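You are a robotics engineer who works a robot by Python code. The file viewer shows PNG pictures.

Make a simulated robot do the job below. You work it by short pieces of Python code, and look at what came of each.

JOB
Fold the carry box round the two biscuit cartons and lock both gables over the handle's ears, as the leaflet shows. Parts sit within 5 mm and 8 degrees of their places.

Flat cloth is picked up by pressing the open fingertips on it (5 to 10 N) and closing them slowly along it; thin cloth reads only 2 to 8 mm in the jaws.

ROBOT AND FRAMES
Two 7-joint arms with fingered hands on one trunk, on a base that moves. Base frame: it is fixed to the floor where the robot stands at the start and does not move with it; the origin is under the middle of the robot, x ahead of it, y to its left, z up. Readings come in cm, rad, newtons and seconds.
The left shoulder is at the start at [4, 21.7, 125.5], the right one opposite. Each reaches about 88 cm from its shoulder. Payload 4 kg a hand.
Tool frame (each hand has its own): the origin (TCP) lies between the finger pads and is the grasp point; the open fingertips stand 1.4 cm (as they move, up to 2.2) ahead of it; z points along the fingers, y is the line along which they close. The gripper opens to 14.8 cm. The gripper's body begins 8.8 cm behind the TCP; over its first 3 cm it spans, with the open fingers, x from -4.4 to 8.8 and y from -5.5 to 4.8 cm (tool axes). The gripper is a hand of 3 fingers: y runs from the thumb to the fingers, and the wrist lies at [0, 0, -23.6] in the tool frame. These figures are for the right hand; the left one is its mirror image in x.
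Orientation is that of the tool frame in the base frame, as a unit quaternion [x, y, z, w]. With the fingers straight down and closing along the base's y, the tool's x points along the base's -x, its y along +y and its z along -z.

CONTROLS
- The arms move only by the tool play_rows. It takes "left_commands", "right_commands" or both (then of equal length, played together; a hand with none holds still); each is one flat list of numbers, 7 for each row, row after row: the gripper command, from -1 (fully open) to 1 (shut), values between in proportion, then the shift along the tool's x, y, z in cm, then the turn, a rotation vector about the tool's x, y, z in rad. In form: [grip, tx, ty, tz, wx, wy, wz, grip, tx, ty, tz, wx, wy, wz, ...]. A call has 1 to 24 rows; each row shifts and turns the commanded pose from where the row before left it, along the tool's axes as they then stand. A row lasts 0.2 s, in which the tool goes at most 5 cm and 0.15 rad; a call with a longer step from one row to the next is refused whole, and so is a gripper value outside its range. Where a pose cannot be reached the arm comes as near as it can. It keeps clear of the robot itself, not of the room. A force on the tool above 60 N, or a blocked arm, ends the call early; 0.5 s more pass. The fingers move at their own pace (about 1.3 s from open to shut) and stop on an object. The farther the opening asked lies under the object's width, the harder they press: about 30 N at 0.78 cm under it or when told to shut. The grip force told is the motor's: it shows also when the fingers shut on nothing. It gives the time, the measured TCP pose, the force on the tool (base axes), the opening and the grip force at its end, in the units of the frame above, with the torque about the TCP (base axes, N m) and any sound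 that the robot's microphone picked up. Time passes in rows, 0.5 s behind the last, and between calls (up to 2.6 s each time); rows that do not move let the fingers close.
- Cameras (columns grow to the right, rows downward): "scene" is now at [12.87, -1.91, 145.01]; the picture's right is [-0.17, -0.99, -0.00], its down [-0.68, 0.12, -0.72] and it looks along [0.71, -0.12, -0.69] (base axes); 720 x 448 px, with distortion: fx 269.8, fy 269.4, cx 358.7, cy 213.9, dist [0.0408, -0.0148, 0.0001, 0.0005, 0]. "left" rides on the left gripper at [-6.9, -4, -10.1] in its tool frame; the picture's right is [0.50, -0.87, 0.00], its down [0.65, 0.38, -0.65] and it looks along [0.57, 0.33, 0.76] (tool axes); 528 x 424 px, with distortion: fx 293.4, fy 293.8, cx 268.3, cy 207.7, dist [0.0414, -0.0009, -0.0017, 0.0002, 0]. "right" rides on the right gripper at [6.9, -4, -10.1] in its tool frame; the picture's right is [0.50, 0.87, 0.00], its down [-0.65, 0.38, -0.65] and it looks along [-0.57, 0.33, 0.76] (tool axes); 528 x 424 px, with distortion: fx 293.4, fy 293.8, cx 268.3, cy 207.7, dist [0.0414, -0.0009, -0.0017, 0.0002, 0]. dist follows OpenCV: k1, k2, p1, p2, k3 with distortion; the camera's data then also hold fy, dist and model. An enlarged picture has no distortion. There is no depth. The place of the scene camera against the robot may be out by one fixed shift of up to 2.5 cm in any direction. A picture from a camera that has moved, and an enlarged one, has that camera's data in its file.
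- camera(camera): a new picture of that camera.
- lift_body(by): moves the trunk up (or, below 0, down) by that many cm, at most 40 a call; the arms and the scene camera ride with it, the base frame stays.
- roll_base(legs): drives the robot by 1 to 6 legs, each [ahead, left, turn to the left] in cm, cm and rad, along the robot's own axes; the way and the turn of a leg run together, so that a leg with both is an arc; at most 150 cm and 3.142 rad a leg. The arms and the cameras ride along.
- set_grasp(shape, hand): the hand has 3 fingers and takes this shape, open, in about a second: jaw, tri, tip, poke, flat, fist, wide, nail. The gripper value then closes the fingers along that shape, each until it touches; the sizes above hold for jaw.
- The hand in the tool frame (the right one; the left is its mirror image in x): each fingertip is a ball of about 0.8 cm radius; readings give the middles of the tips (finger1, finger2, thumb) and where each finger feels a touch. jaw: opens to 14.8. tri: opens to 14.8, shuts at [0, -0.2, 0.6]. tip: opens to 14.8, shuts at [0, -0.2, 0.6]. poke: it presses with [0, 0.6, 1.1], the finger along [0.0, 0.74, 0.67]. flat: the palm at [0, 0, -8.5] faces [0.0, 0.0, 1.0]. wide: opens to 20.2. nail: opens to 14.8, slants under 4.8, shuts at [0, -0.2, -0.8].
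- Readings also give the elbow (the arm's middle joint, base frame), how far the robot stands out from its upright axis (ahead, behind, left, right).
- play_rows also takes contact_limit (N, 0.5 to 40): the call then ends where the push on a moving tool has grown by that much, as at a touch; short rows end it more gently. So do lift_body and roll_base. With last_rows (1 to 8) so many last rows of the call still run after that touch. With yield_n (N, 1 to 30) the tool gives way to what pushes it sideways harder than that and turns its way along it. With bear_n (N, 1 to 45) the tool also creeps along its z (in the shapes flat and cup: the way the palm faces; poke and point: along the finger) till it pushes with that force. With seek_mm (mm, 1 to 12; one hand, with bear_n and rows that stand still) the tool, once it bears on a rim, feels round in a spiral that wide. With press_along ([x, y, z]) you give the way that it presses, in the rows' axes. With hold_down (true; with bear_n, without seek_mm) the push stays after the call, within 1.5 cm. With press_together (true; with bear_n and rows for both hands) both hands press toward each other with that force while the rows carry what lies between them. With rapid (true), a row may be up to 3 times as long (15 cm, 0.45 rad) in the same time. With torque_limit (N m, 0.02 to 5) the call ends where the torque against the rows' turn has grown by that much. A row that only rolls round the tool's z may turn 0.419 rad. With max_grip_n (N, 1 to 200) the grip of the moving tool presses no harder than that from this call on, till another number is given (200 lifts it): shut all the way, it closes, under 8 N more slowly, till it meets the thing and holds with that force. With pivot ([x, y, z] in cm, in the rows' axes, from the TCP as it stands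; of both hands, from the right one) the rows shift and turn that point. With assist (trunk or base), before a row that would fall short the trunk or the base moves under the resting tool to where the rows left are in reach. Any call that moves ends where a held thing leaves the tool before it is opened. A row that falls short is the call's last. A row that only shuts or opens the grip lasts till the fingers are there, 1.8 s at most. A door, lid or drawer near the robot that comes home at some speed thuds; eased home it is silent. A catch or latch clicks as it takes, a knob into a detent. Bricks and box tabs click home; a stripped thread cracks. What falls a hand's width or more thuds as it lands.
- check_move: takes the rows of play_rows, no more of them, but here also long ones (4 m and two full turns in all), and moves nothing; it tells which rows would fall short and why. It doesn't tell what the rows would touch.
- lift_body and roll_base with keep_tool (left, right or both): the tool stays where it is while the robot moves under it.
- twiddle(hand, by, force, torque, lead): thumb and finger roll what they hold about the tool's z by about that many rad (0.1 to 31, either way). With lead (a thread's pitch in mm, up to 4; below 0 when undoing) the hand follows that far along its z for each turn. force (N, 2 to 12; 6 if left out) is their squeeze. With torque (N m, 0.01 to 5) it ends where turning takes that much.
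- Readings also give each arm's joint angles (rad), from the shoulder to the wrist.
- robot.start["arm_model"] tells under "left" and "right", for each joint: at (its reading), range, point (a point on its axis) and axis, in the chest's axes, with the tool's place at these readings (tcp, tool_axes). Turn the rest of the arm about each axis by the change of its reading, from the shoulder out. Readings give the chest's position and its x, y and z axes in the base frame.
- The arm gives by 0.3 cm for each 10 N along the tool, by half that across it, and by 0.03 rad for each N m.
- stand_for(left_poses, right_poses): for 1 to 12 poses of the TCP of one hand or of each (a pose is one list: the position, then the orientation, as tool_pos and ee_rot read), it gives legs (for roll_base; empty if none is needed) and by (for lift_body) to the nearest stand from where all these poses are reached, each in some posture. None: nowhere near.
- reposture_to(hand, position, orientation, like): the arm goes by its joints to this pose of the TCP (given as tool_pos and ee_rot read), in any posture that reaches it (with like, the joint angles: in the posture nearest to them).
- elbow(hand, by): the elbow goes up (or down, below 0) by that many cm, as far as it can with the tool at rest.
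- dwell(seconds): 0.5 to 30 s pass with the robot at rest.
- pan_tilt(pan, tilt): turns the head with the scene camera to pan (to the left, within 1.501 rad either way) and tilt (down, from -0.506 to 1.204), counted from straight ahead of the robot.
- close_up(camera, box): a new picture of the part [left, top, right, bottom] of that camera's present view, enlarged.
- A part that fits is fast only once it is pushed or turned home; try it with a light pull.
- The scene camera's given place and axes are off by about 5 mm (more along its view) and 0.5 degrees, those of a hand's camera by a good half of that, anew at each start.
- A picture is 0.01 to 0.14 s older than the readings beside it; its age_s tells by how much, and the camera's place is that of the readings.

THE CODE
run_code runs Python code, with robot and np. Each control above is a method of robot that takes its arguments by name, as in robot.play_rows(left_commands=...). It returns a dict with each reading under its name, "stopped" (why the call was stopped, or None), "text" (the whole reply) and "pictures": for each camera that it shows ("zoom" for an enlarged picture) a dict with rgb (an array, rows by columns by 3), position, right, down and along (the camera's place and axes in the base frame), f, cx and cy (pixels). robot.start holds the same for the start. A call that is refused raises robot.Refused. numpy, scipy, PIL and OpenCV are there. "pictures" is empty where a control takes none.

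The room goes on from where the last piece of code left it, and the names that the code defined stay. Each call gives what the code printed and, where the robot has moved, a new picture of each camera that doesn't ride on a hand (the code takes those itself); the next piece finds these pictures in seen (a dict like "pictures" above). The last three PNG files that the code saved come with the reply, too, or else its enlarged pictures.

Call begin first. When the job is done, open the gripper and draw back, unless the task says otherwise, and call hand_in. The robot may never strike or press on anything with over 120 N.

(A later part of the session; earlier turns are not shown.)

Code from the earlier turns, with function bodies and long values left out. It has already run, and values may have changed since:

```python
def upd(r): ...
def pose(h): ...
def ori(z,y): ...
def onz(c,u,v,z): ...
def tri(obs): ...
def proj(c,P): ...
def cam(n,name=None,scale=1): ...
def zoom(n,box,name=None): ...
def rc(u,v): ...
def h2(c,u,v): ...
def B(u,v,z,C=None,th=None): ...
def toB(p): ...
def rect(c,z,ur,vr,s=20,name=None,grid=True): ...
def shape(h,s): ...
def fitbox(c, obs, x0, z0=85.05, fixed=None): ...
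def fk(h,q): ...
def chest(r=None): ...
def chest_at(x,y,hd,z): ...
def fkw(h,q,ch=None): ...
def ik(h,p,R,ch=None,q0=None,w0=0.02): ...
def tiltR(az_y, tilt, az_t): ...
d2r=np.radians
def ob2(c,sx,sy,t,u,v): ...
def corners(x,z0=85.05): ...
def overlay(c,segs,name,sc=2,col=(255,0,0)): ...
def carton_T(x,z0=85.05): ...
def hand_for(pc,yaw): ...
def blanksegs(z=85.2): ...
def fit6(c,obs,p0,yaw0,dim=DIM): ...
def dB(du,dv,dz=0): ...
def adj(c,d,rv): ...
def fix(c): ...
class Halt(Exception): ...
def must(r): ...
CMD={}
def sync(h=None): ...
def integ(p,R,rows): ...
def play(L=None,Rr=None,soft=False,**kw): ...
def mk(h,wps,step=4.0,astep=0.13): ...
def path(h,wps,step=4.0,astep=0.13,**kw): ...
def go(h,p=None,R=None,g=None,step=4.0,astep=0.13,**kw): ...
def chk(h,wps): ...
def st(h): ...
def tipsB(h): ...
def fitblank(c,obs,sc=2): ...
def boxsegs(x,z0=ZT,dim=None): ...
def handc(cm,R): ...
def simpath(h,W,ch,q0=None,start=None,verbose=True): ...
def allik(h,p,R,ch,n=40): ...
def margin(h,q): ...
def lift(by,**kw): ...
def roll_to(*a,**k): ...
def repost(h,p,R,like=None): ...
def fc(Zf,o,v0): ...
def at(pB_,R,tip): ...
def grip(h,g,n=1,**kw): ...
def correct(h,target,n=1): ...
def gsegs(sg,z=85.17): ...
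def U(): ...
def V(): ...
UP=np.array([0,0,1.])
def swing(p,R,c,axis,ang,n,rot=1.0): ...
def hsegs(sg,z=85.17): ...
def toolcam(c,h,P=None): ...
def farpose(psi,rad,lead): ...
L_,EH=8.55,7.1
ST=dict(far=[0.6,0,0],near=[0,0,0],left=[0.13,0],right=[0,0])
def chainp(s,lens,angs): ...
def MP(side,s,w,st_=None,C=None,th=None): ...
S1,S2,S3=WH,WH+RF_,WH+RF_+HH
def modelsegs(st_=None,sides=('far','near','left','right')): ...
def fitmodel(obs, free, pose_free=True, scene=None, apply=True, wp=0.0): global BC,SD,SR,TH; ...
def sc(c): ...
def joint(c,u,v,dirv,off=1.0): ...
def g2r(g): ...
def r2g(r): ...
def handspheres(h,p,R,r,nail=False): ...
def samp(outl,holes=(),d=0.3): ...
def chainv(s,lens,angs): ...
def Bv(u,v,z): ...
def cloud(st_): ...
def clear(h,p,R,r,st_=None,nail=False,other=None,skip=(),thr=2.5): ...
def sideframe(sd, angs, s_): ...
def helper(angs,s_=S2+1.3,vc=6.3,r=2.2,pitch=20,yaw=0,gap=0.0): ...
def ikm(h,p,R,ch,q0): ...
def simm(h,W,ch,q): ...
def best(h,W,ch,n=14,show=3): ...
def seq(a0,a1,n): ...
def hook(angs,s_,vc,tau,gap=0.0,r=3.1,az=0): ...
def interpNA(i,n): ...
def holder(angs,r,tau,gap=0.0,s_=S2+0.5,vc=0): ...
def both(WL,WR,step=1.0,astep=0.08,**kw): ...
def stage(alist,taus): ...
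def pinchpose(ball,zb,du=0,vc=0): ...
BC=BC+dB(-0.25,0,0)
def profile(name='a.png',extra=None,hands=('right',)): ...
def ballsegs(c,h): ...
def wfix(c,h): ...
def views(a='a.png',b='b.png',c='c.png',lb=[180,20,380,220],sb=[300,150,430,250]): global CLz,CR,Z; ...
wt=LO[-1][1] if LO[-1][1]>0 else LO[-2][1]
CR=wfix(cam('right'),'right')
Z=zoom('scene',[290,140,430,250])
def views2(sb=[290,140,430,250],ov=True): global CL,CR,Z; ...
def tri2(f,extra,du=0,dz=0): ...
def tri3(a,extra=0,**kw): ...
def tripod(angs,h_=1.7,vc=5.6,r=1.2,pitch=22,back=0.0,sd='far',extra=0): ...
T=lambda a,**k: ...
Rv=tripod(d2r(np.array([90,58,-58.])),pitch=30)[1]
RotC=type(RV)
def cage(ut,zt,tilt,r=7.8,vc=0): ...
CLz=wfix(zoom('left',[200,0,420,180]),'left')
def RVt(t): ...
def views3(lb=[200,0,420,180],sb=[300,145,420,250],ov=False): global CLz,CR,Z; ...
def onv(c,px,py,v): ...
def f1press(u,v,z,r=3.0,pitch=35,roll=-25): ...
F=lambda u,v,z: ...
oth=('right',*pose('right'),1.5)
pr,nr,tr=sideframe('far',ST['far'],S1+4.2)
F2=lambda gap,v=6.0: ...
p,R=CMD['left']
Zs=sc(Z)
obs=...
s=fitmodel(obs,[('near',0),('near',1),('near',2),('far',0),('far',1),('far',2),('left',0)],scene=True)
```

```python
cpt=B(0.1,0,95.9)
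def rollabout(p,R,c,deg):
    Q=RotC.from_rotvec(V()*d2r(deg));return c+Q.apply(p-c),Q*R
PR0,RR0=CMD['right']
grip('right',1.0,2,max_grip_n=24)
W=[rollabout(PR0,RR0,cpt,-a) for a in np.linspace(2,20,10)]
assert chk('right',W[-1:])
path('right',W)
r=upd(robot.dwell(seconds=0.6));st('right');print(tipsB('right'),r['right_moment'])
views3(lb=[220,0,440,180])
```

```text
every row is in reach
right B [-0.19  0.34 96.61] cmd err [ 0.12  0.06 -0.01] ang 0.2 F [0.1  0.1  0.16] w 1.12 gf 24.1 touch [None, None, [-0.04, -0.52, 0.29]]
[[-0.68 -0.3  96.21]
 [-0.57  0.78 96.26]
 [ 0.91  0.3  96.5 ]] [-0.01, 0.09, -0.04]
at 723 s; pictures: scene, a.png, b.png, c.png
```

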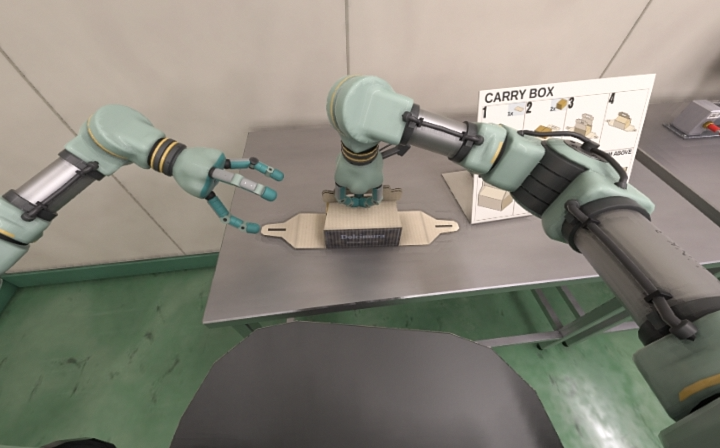

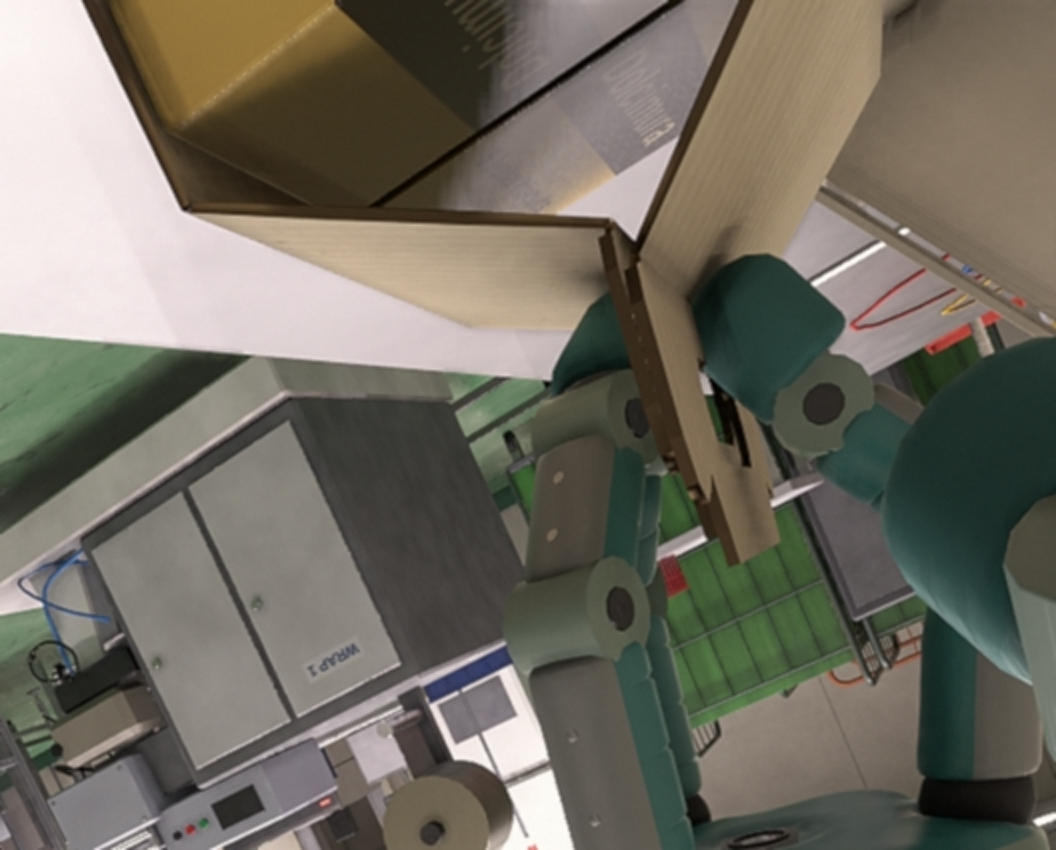

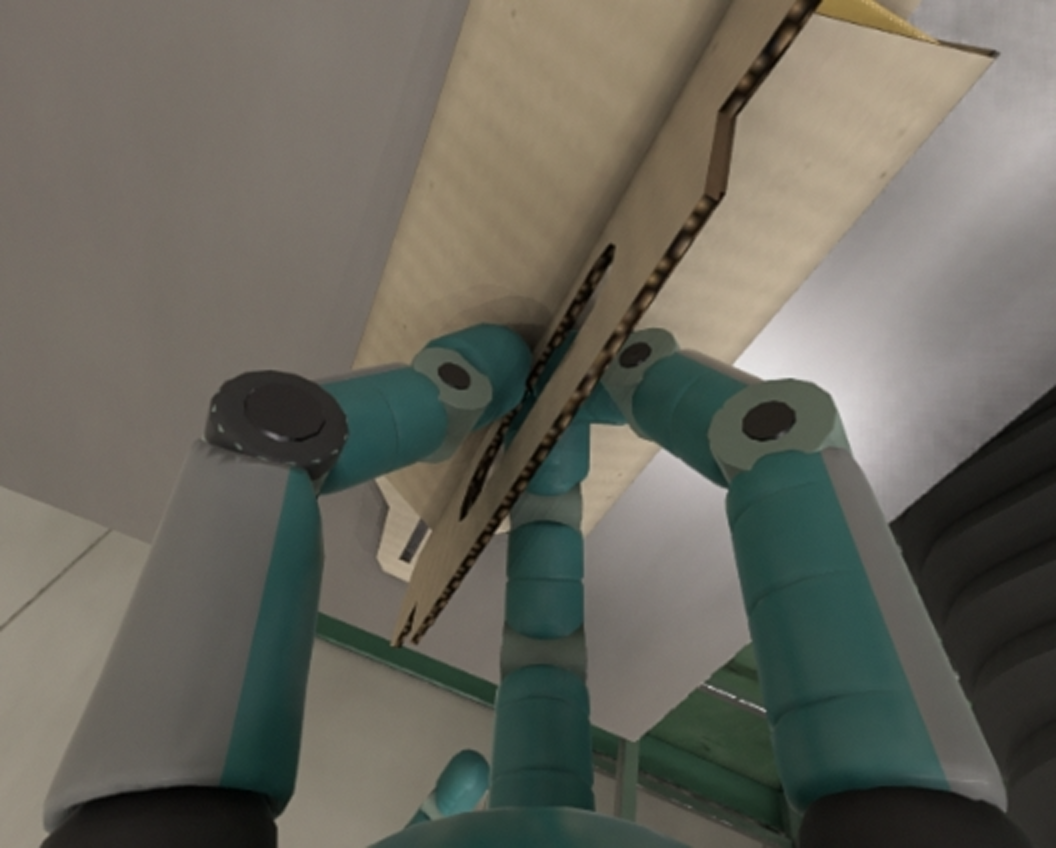

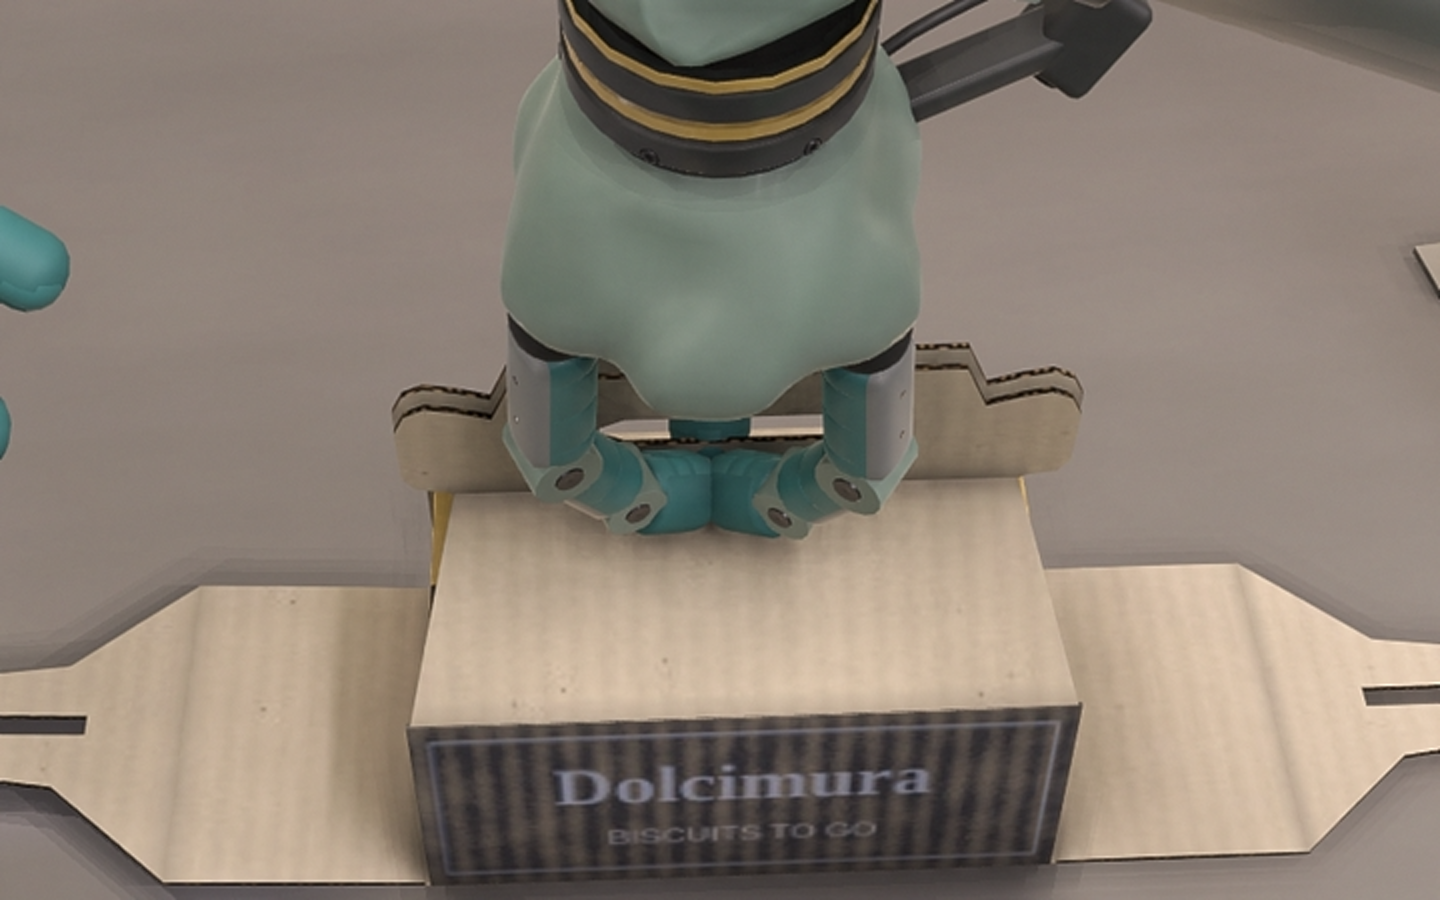

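```python
def prof(c,pts):
    o={}
    for n_,px,py,v in pts: o[n_]=onv(c,px,py,v);print(n_,o[n_])
    return o
o=prof(CLz,[('near S1',187,207,8.45),('near S2',610,224,7.2),('far S2',640,250,7.2),('near tip',712,540,5.45),('far tip',733,563,5.45),('near hump',668,463,7.75),('far hump',696,493,7.75),('far S1 r',880,72,-8.45),('carton',180,130,8.13)])
```

```text
near S1 [-4.88 92.12]
near S2 [ 0.1  95.24]
far S2 [ 0.33 95.75]
near tip [-0.44 99.73]
far tip [ -0.3  100.19]
near hump [-0.37 98.54]
far hump [-0.19 99.08]
far S1 r [ 5.05 92.2 ]
carton [-4.59 91.07]
at 723 s; pictures: none, as the robot has not moved
```

```python
BC=BC+U()*0.2
W=[rollabout(PR0,RR0,cpt,-a) for a in np.linspace(19,13,4)]
path('right',W)
grip('right',1.0,2,max_grip_n=8)
upd(robot.dwell(seconds=0.6));st('right');print(tipsB('right'))
views3(lb=[220,0,440,180])
```

```text
right B [-0.42  0.43 96.54] cmd err [-0.01  0.15 -0.13] ang 0.4 F [1.04 0.32 1.38] w 1.02 gf 7.9 touch [None, None, [-0.05, -0.58, 0.37]]
[[-0.92 -0.22 96.09]
 [-0.9   0.96 96.09]
 [ 0.78  0.32 96.17]]
at 727 s; pictures: scene, a.png, b.png, c.png
```

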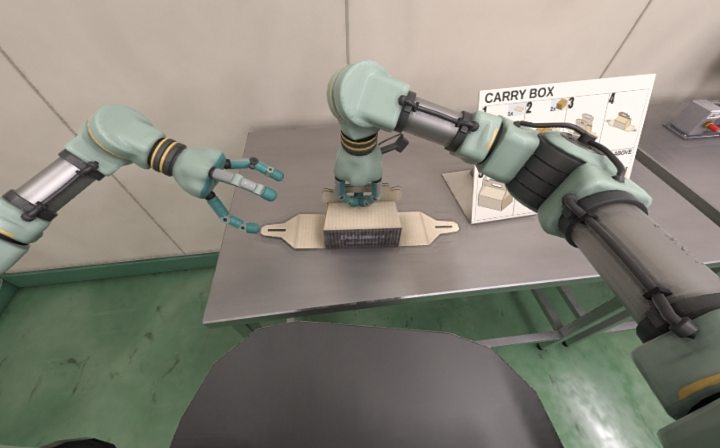

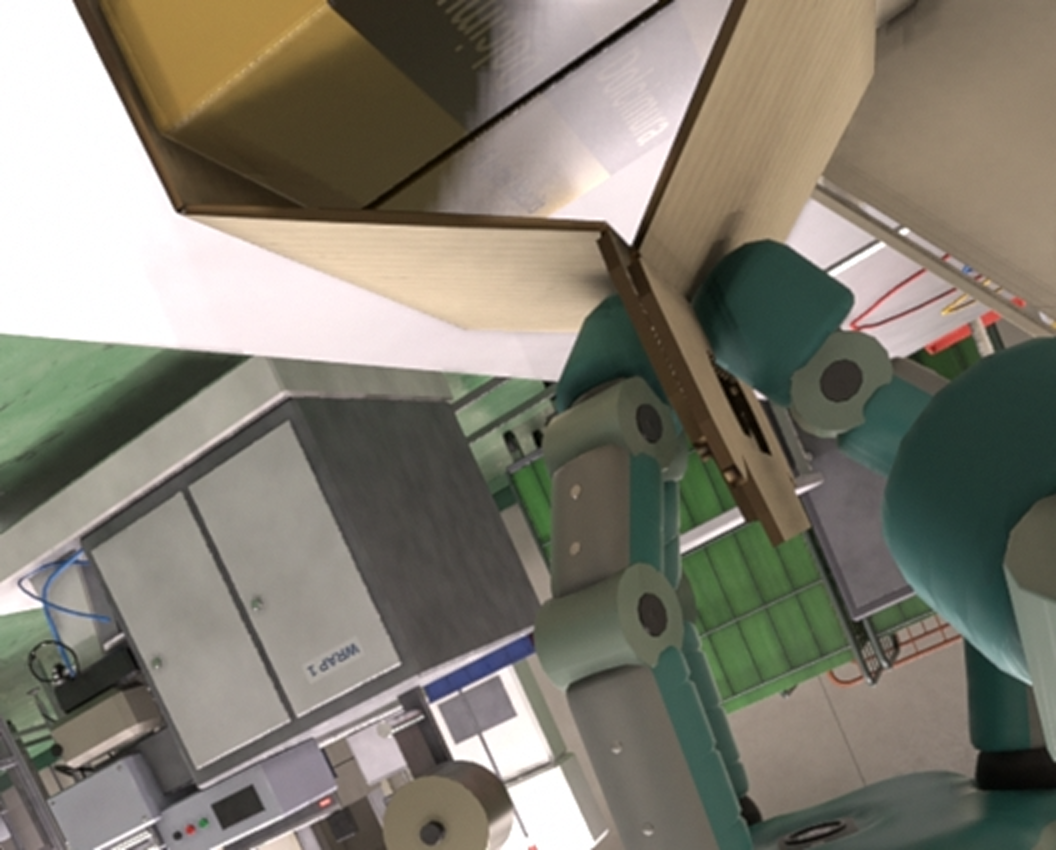

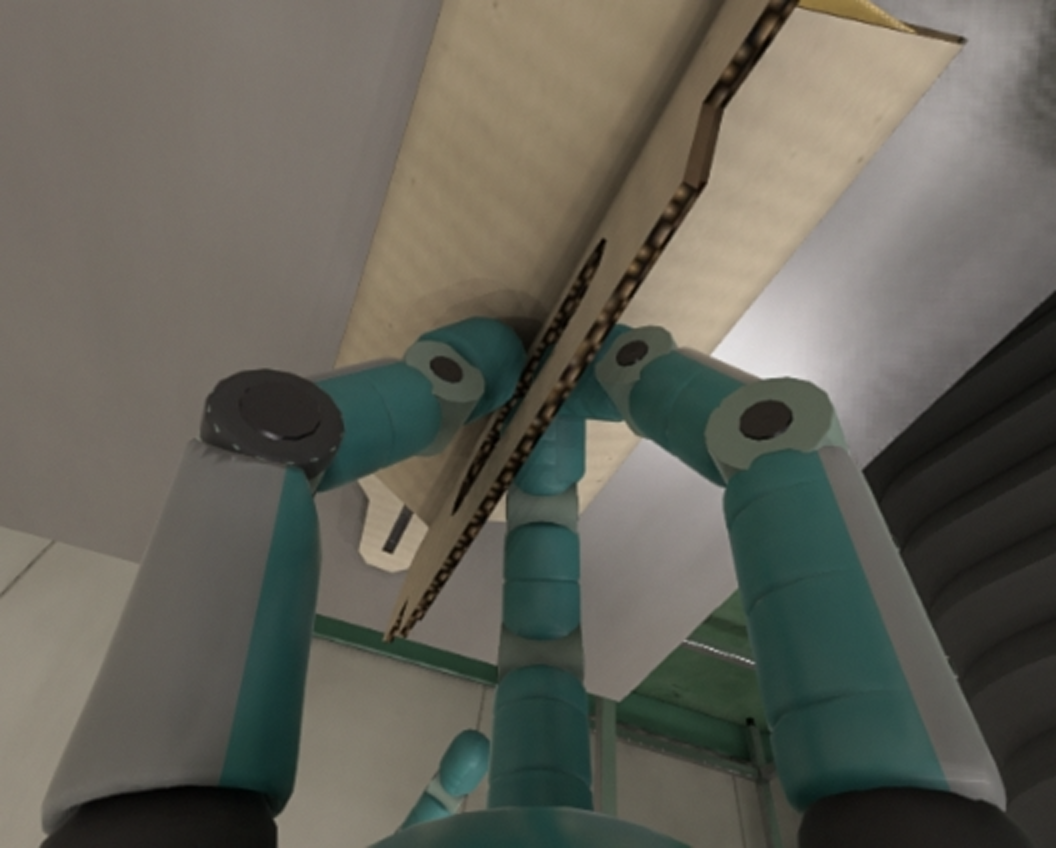

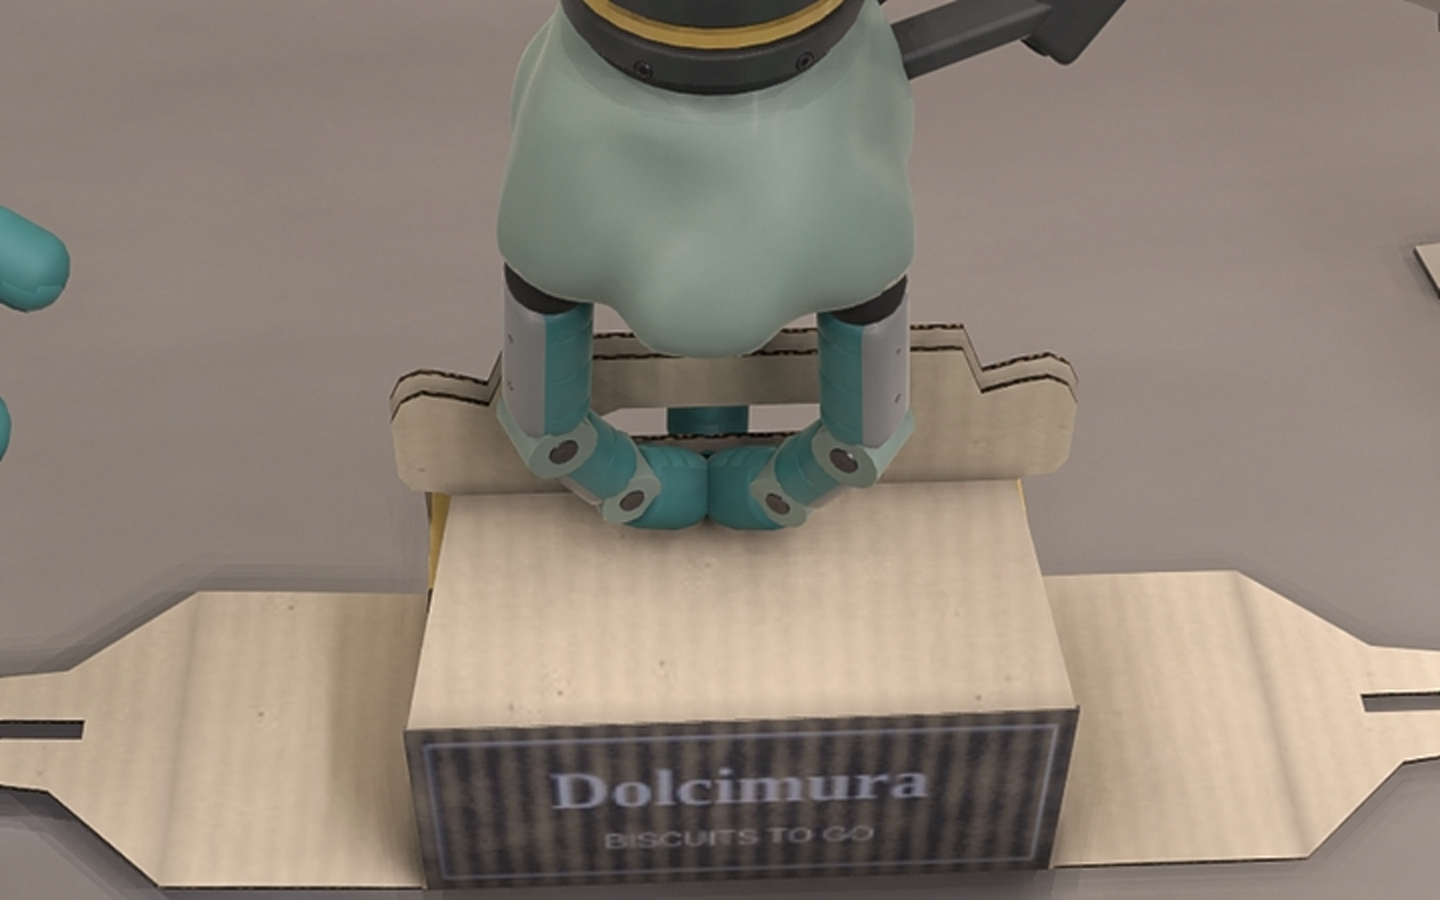

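```python
BC=BC-U()*0.15
o=prof(CLz,[('near S1',181,209,8.45),('near S2',604,227,7.2),('far S2',637,250,7.2),('near tip',752,520,5.45),('far tip',779,542,5.45),('near hump',701,452,7.75),('far hump',731,477,7.75),('far S1 r',872,73,-8.45),('carton',171,132,8.13)])
ST['near']=list(d2r(np.array([90.8,57.3,-59.])));ST['far']=list(d2r(np.array([91.5,51.5,-54.])))
for sd in('near','far'): print(sd,[toB(MP(sd,x,0))[[0,2]] for x in (S1,S2,S2+3.6,S3)])
oth=('right',*pose('right'),0.9)
uh=o['far hump'][0]+0.2
p,R,g=F(uh,7.7,100.4);c=clear('left',p,R,2.2,other=oth);print(c)
assert c.get('hand',(0,0,9))[2]>1.5
path('left',[F(uh,14,101.4)],step=1.5)
path('left',[F(uh,7.8,100.8)],step=0.8,contact_limit=3)
upd(robot.dwell(seconds=0.5));st('left');print(tipsB('left'))
views3(lb=[130,0,400,220])
zoom('right',[150,270,260,380],'b.png');
```

```text
near S1 [-5.02 92.09]
near S2 [-0.03 95.23]
far S2 [ 0.24 95.73]
near tip [ 0.14 99.73]
far tip [  0.36 100.21]
near hump [ 0.03 98.61]
far hump [ 0.25 99.11]
far S1 r [ 4.86 92.13]
carton [-4.77 91.02]
near [array([-5.06, 92.13]), array([ 0.02, 95.29]), array([-0.03, 98.89]), array([-0.05, 99.81])]
far [array([ 4.98, 92.13]), array([ 0.19, 95.73]), array([ 0.26, 99.33]), array([  0.27, 100.25])]
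{'far': ('f1tip', 0.3), 'near': ('f1tip', 0.8), 'hand': ('f1tip', 'f2L1', 2.6)}
left B [  2.37   7.77 101.97] cmd err [ 0.05 -0.15 -0.14] ang 0.3 F [0.17 0.13 0.09] w 2.92 gf 0.1 touch None
[[  0.46   7.69 100.64]
 [  2.35   6.37 103.87]
 [  4.37   7.59 100.76]]
at 732 s; pictures: scene, a.png, c.png, b.png
```

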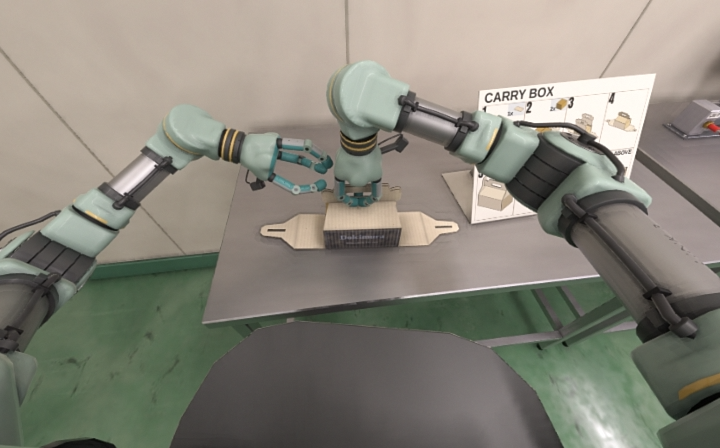

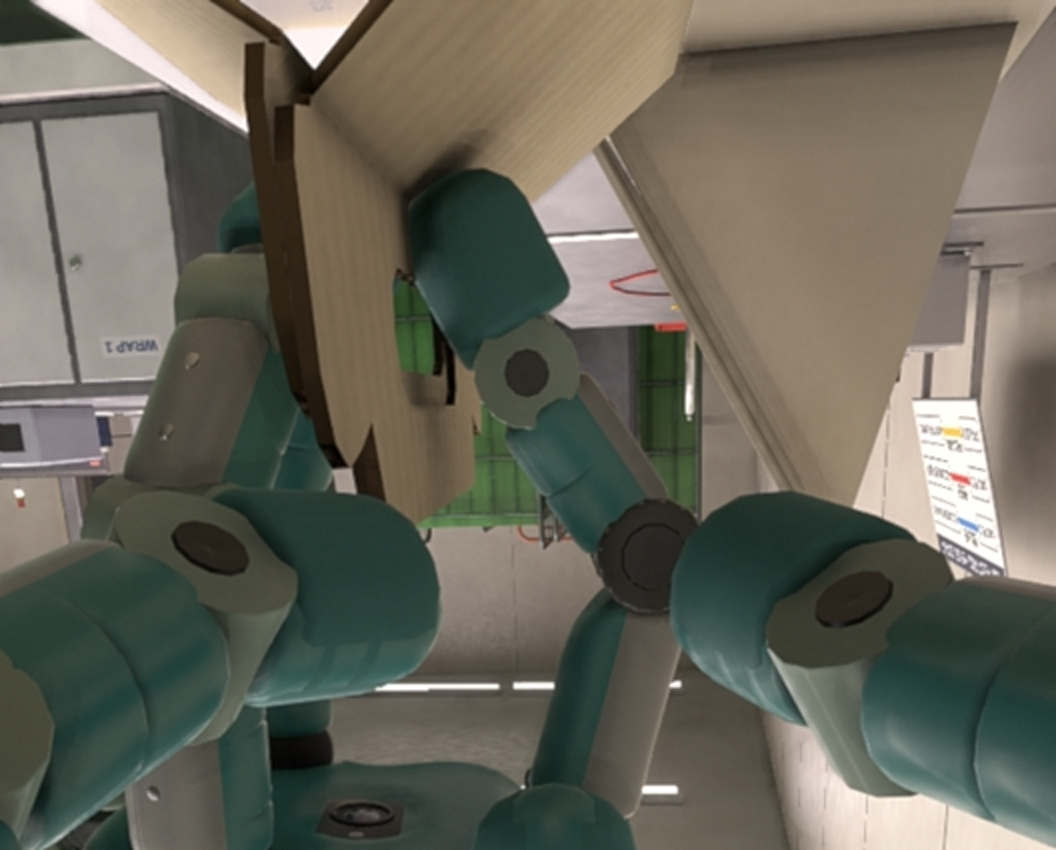

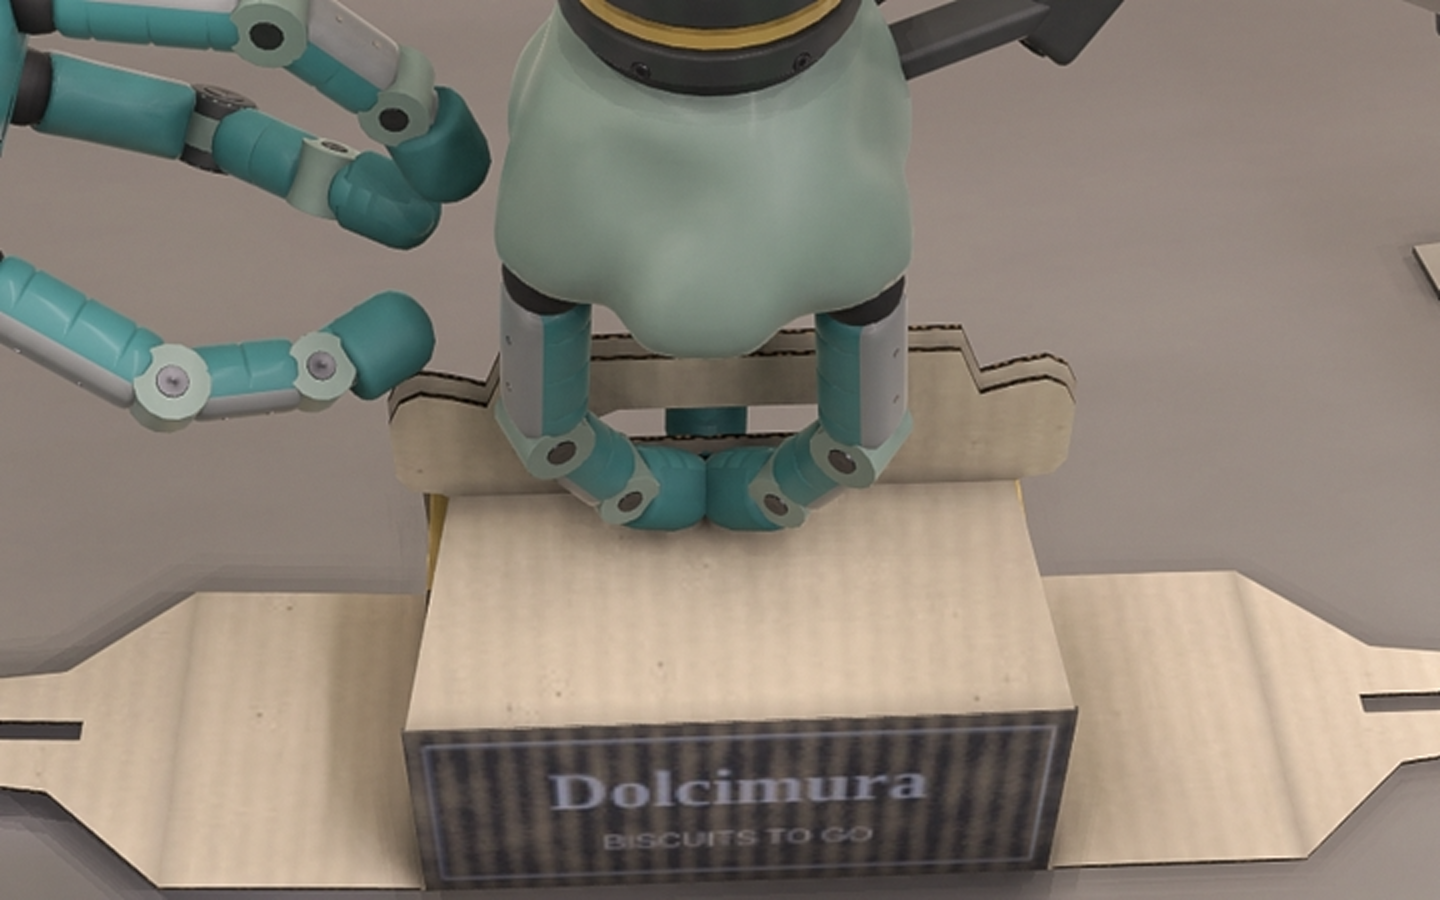

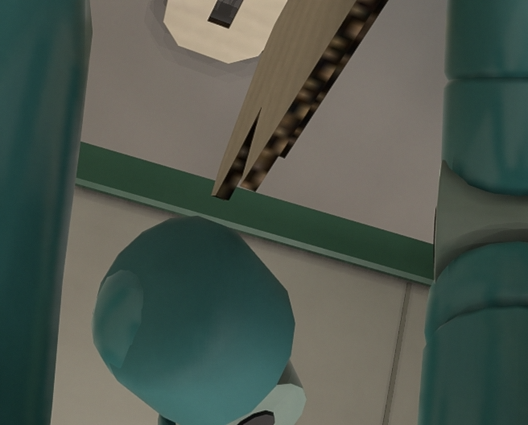

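```python
grip('right',1.0,2,max_grip_n=4.5)
for z in(100.2,99.95,99.75,99.55):
    path('left',[F(uh,7.8,z)],step=0.12);r=upd(robot.dwell(seconds=0.5))
    print(z,tipsB('left')[0],r['left_mean force'],r['right_mean force'],r['right_grip_width'],r['right_grip_force'])
    if r['left_mean force'][2]>9.0: break
views3(lb=[130,0,400,220])
zoom('right',[150,270,260,380],'b.png');
```

```text
100.2 [ 0.4   7.93 99.96] [0.12, 0.1, -0.09] [0.77, 0.32, 1.39] 1.07 4.5
99.95 [ 0.4   7.98 99.95] [0.12, 0.27, 1.02] [1.02, -0.32, 1.48] 1.07 4.2
99.75 [ 0.48  8.02 99.76] [-0.34, 1.01, 3.23] [0.49, -0.08, 0.25] 1.07 4.3
99.55 [ 0.58  7.83 99.62] [0.0, 1.5, 5.65] [-0.47, -0.69, 0.3] 1.07 4.4
at 739 s; pictures: scene, a.png, c.png, b.png
```

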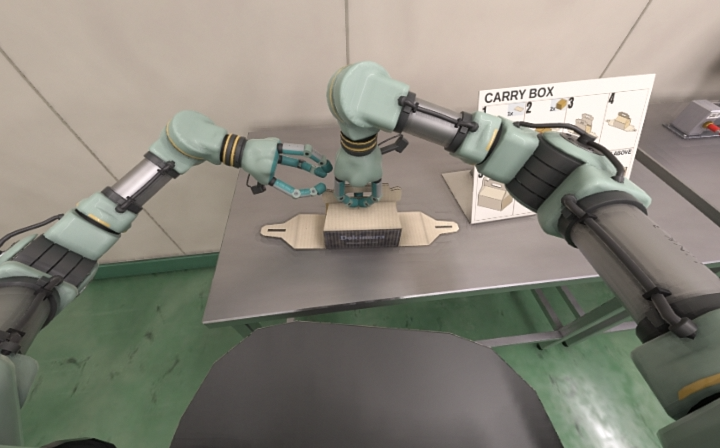

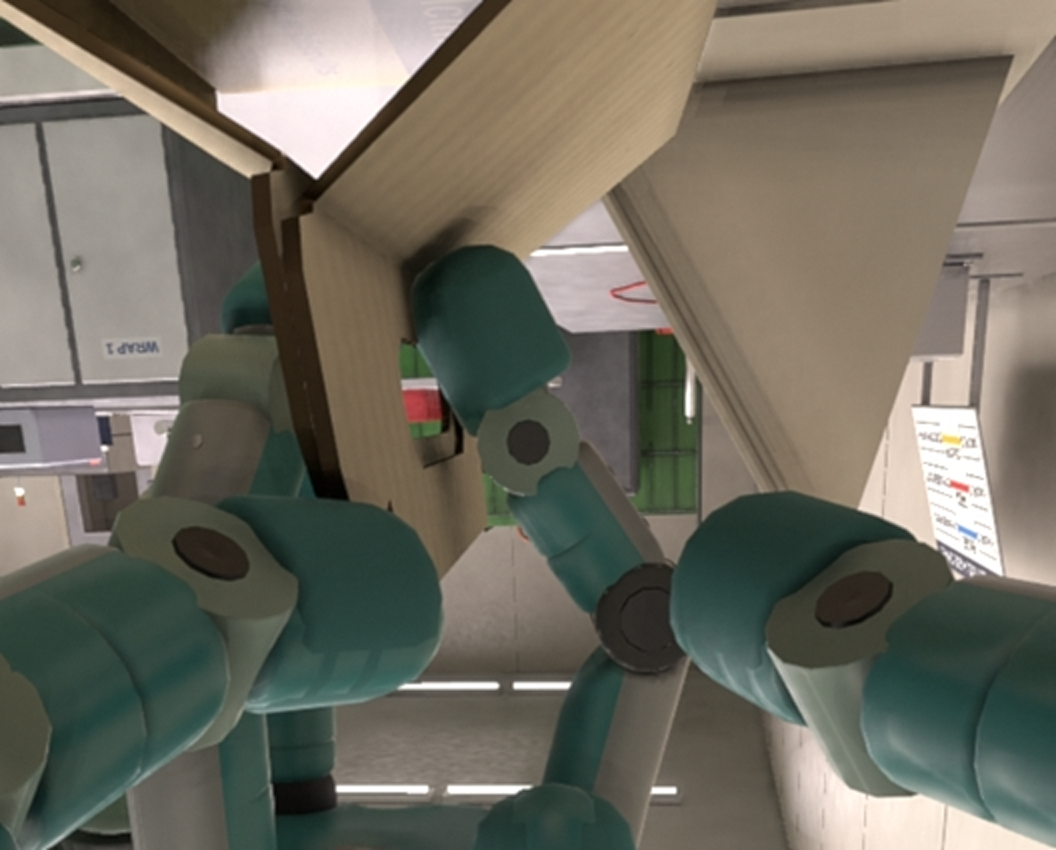

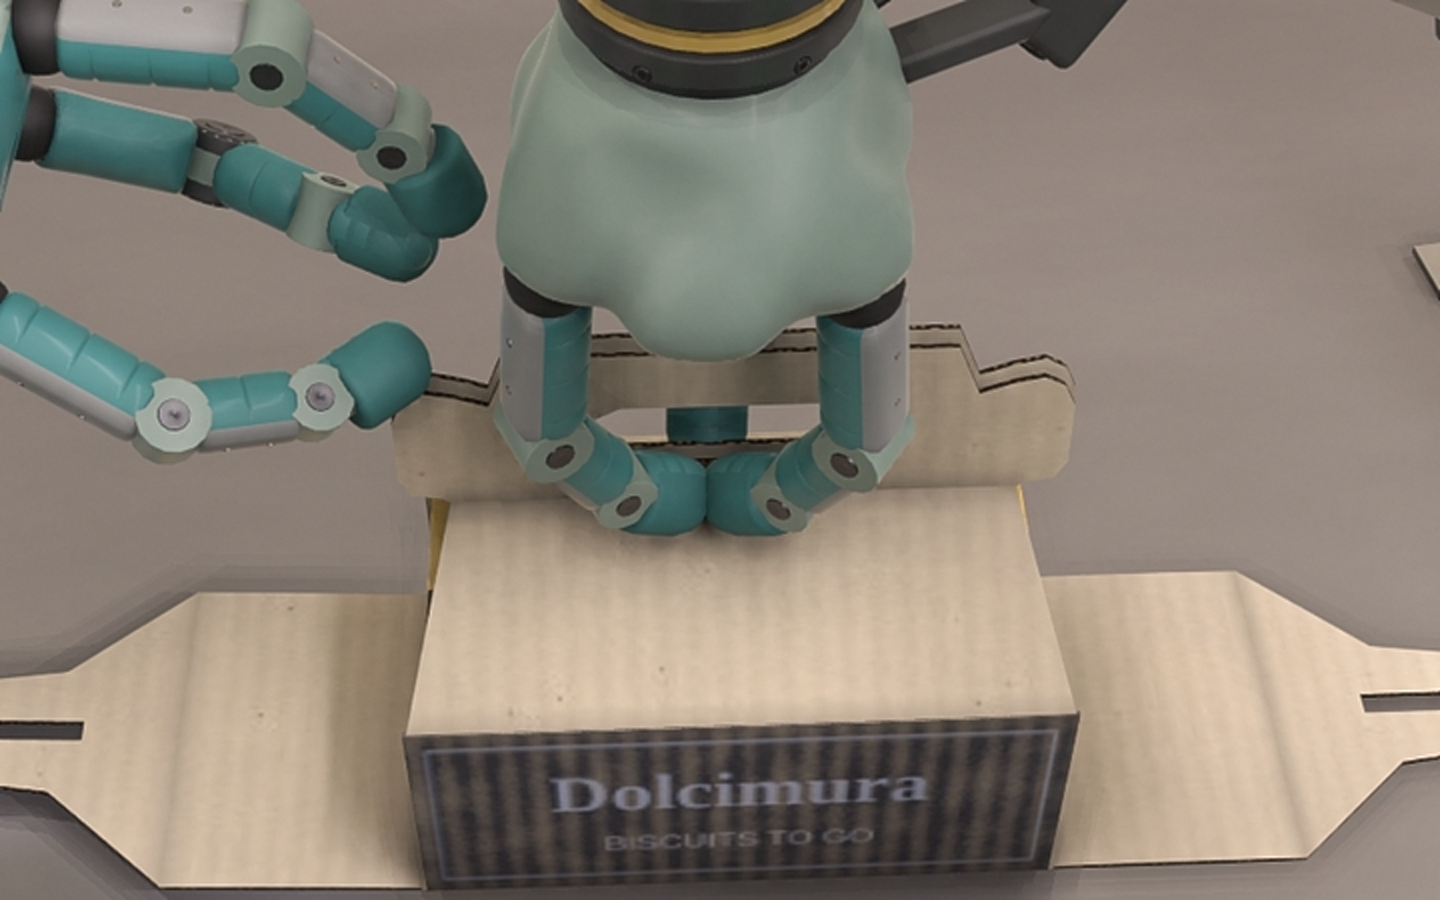

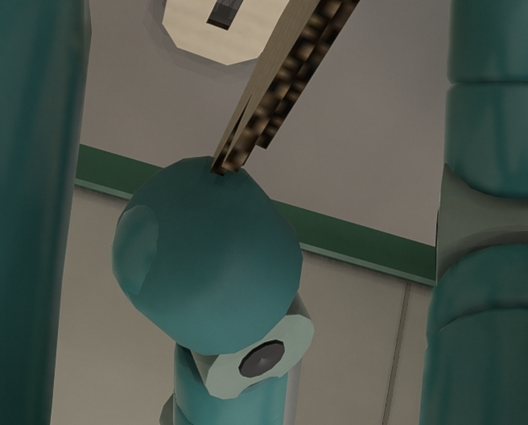

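```python
p,R=CMD['right']
for dz in(0.2,0.4,0.6):
    go('right',p+UP*dz,R,step=0.1);r=upd(robot.dwell(seconds=0.5))
    print(dz,tipsB('right')[:,2],tipsB('left')[0],r['left_mean force'],r['right_mean force'],r['right_grip_width'],r['right_grip_force'])
views3(lb=[130,0,400,220])
zoom('right',[150,270,260,380],'b.png');
```

```text
0.2 [96.26 96.26 96.38] [ 0.44  7.87 99.57] [0.3, 0.7, 5.55] [-0.73, 0.52, -0.12] 1.05 4.6
0.4 [96.49 96.49 96.61] [ 0.51  7.9  99.48] [-0.06, 0.75, 4.54] [-0.29, -0.17, -0.24] 0.96 4.5
0.6 [96.75 96.75 96.95] [ 0.53  7.78 99.23] [0.76, 0.65, 3.43] [-1.6, -0.25, 0.19] 0.86 4.8
at 744 s; pictures: scene, a.png, c.png, b.png
```

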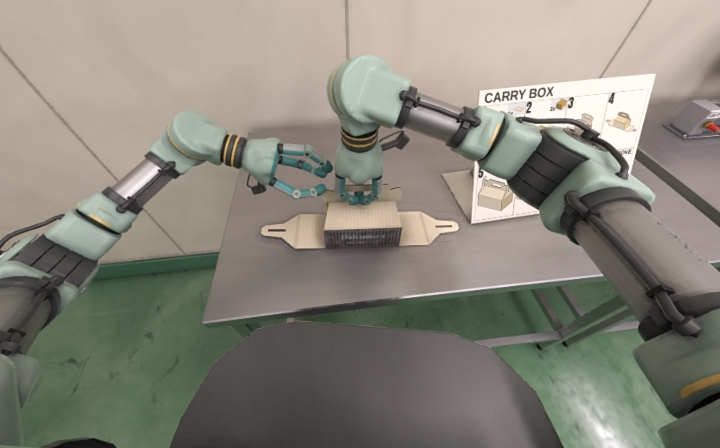

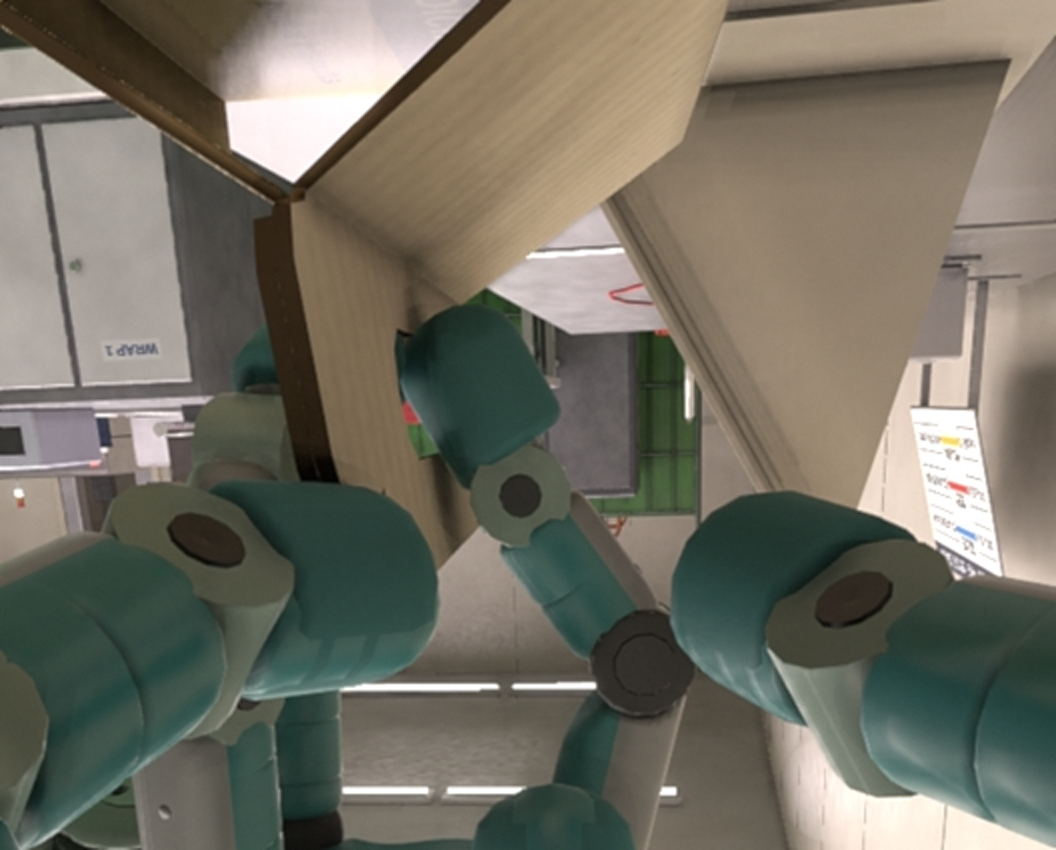

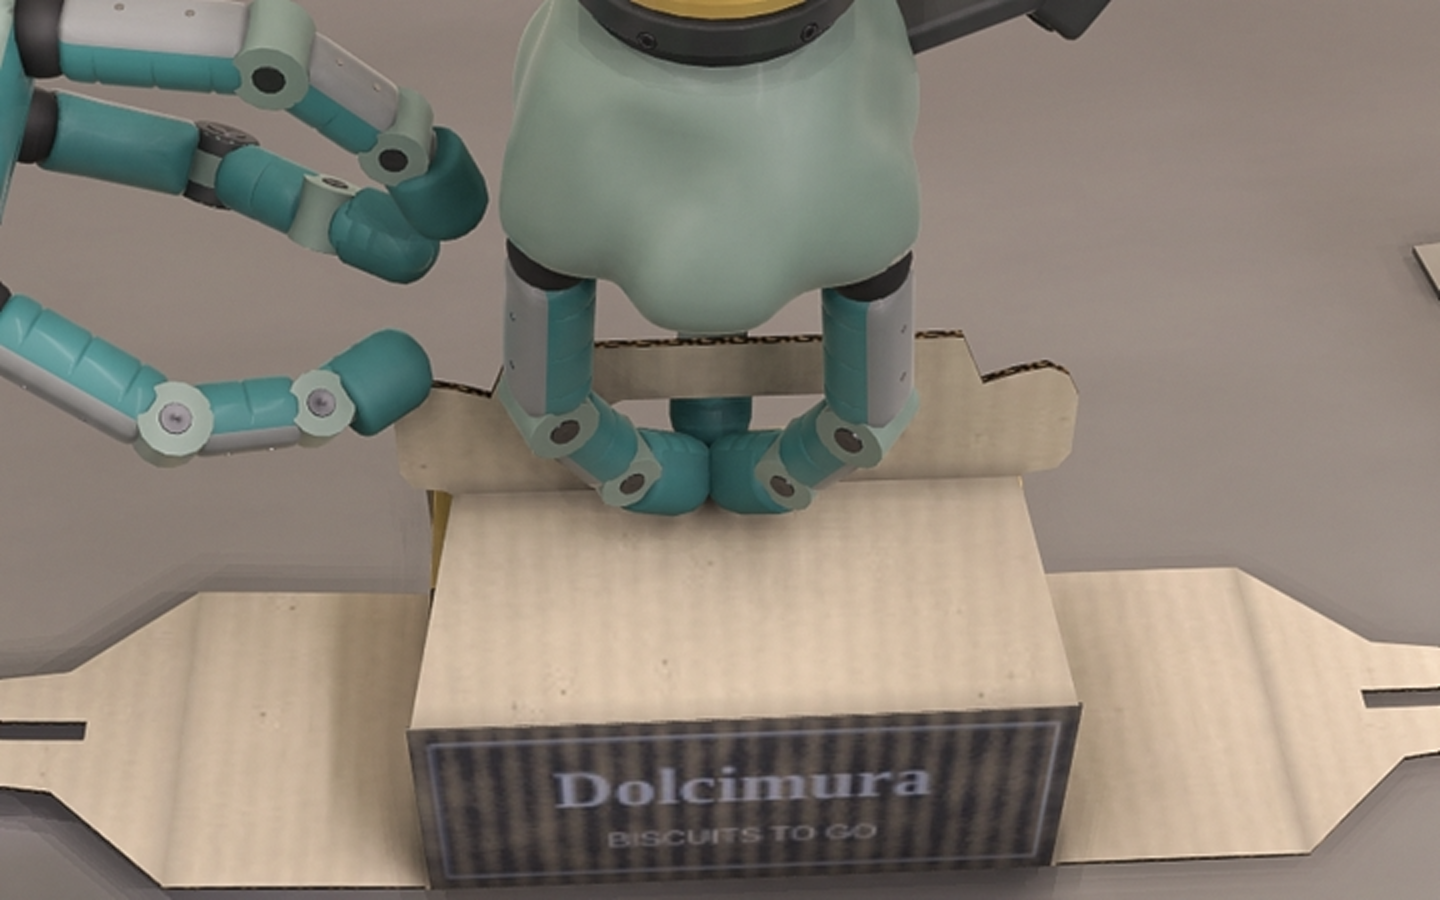

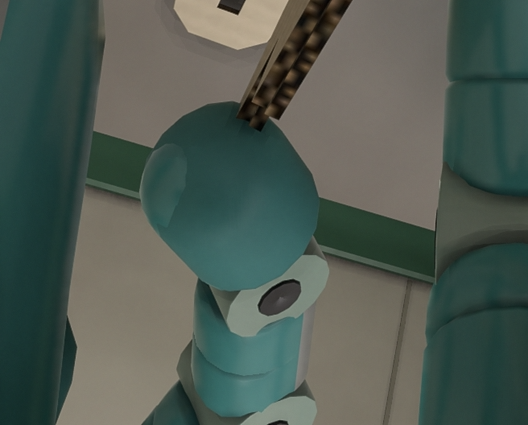

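```python
path('left',[F(uh,7.8,100.9)],step=0.3)
upd(robot.dwell(seconds=0.5));st('right')
path('left',[F(uh,13,101.2)],step=1.0)
NOM=d2r(np.array([90.5,56,-56.5]));ST['near']=list(NOM);ST['far']=list(NOM)
def pairpinch(u=0.1,vc=6.2,z=97.6,r=1.0,pitch=22,roll=0):
    R=RotC.from_rotvec(V()*d2r(roll))*ori(-V()*np.cos(d2r(pitch))-UP*np.sin(d2r(pitch)),-U())
    return B(u,vc,z)-R.apply([0,-r/4,0.6]),R
oth=('right',*pose('right'),0.9)
for vc in(10,8,6.2): print(vc,clear('left',*pairpinch(vc=vc,r=2.0),2.0,other=oth))
print(clear('left',*pairpinch(),1.0,other=oth))
path('left',[(*pairpinch(vc=13,r=2.0),r2g(2.0)),pairpinch(vc=10.3,r=2.0)],step=1.0)
upd(robot.dwell(seconds=0.5));st('left');print(tipsB('left'))
views3(lb=[130,40,400,260],ov=True)
```

```text
right B [-0.26  0.16 97.29] cmd err [ 0.01 -0.12  0.02] ang 0.3 F [-1.13 -0.42  2.16] w 0.87 gf 5.0 touch [None, None, [0.01, -0.49, 0.94]]
10 {'far': ('f2tip', 1.1), 'near': ('f2tip', 0.9), 'hand': ('f2tip', 'f2L1', 3.8)}
8 {'far': ('thtip', 0.6), 'near': ('f1tip', 0.4), 'hand': ('f2tip', 'f2L1', 2.1)}
6.2 {'far': ('thtip', 0.6), 'near': ('f1tip', 0.3), 'hand': ('f2tip', 'f2L1', 0.6)}
{'far': ('f1tip', -0.1), 'near': ('f1tip', -0.3), 'hand': ('f2L0', 'f2L1', 1.5)}
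left B [-0.64 10.84 97.78] cmd err [-0.24 -0.02 -0.04] ang 0.3 F [-0.05  0.32  0.07] w 2.56 gf 0.0 touch None
[[-1.77 10.95 95.86]
 [-1.71  9.62 99.22]
 [ 1.51 10.26 97.56]]
at 750 s; pictures: scene, a.png, b.png, c.png
```

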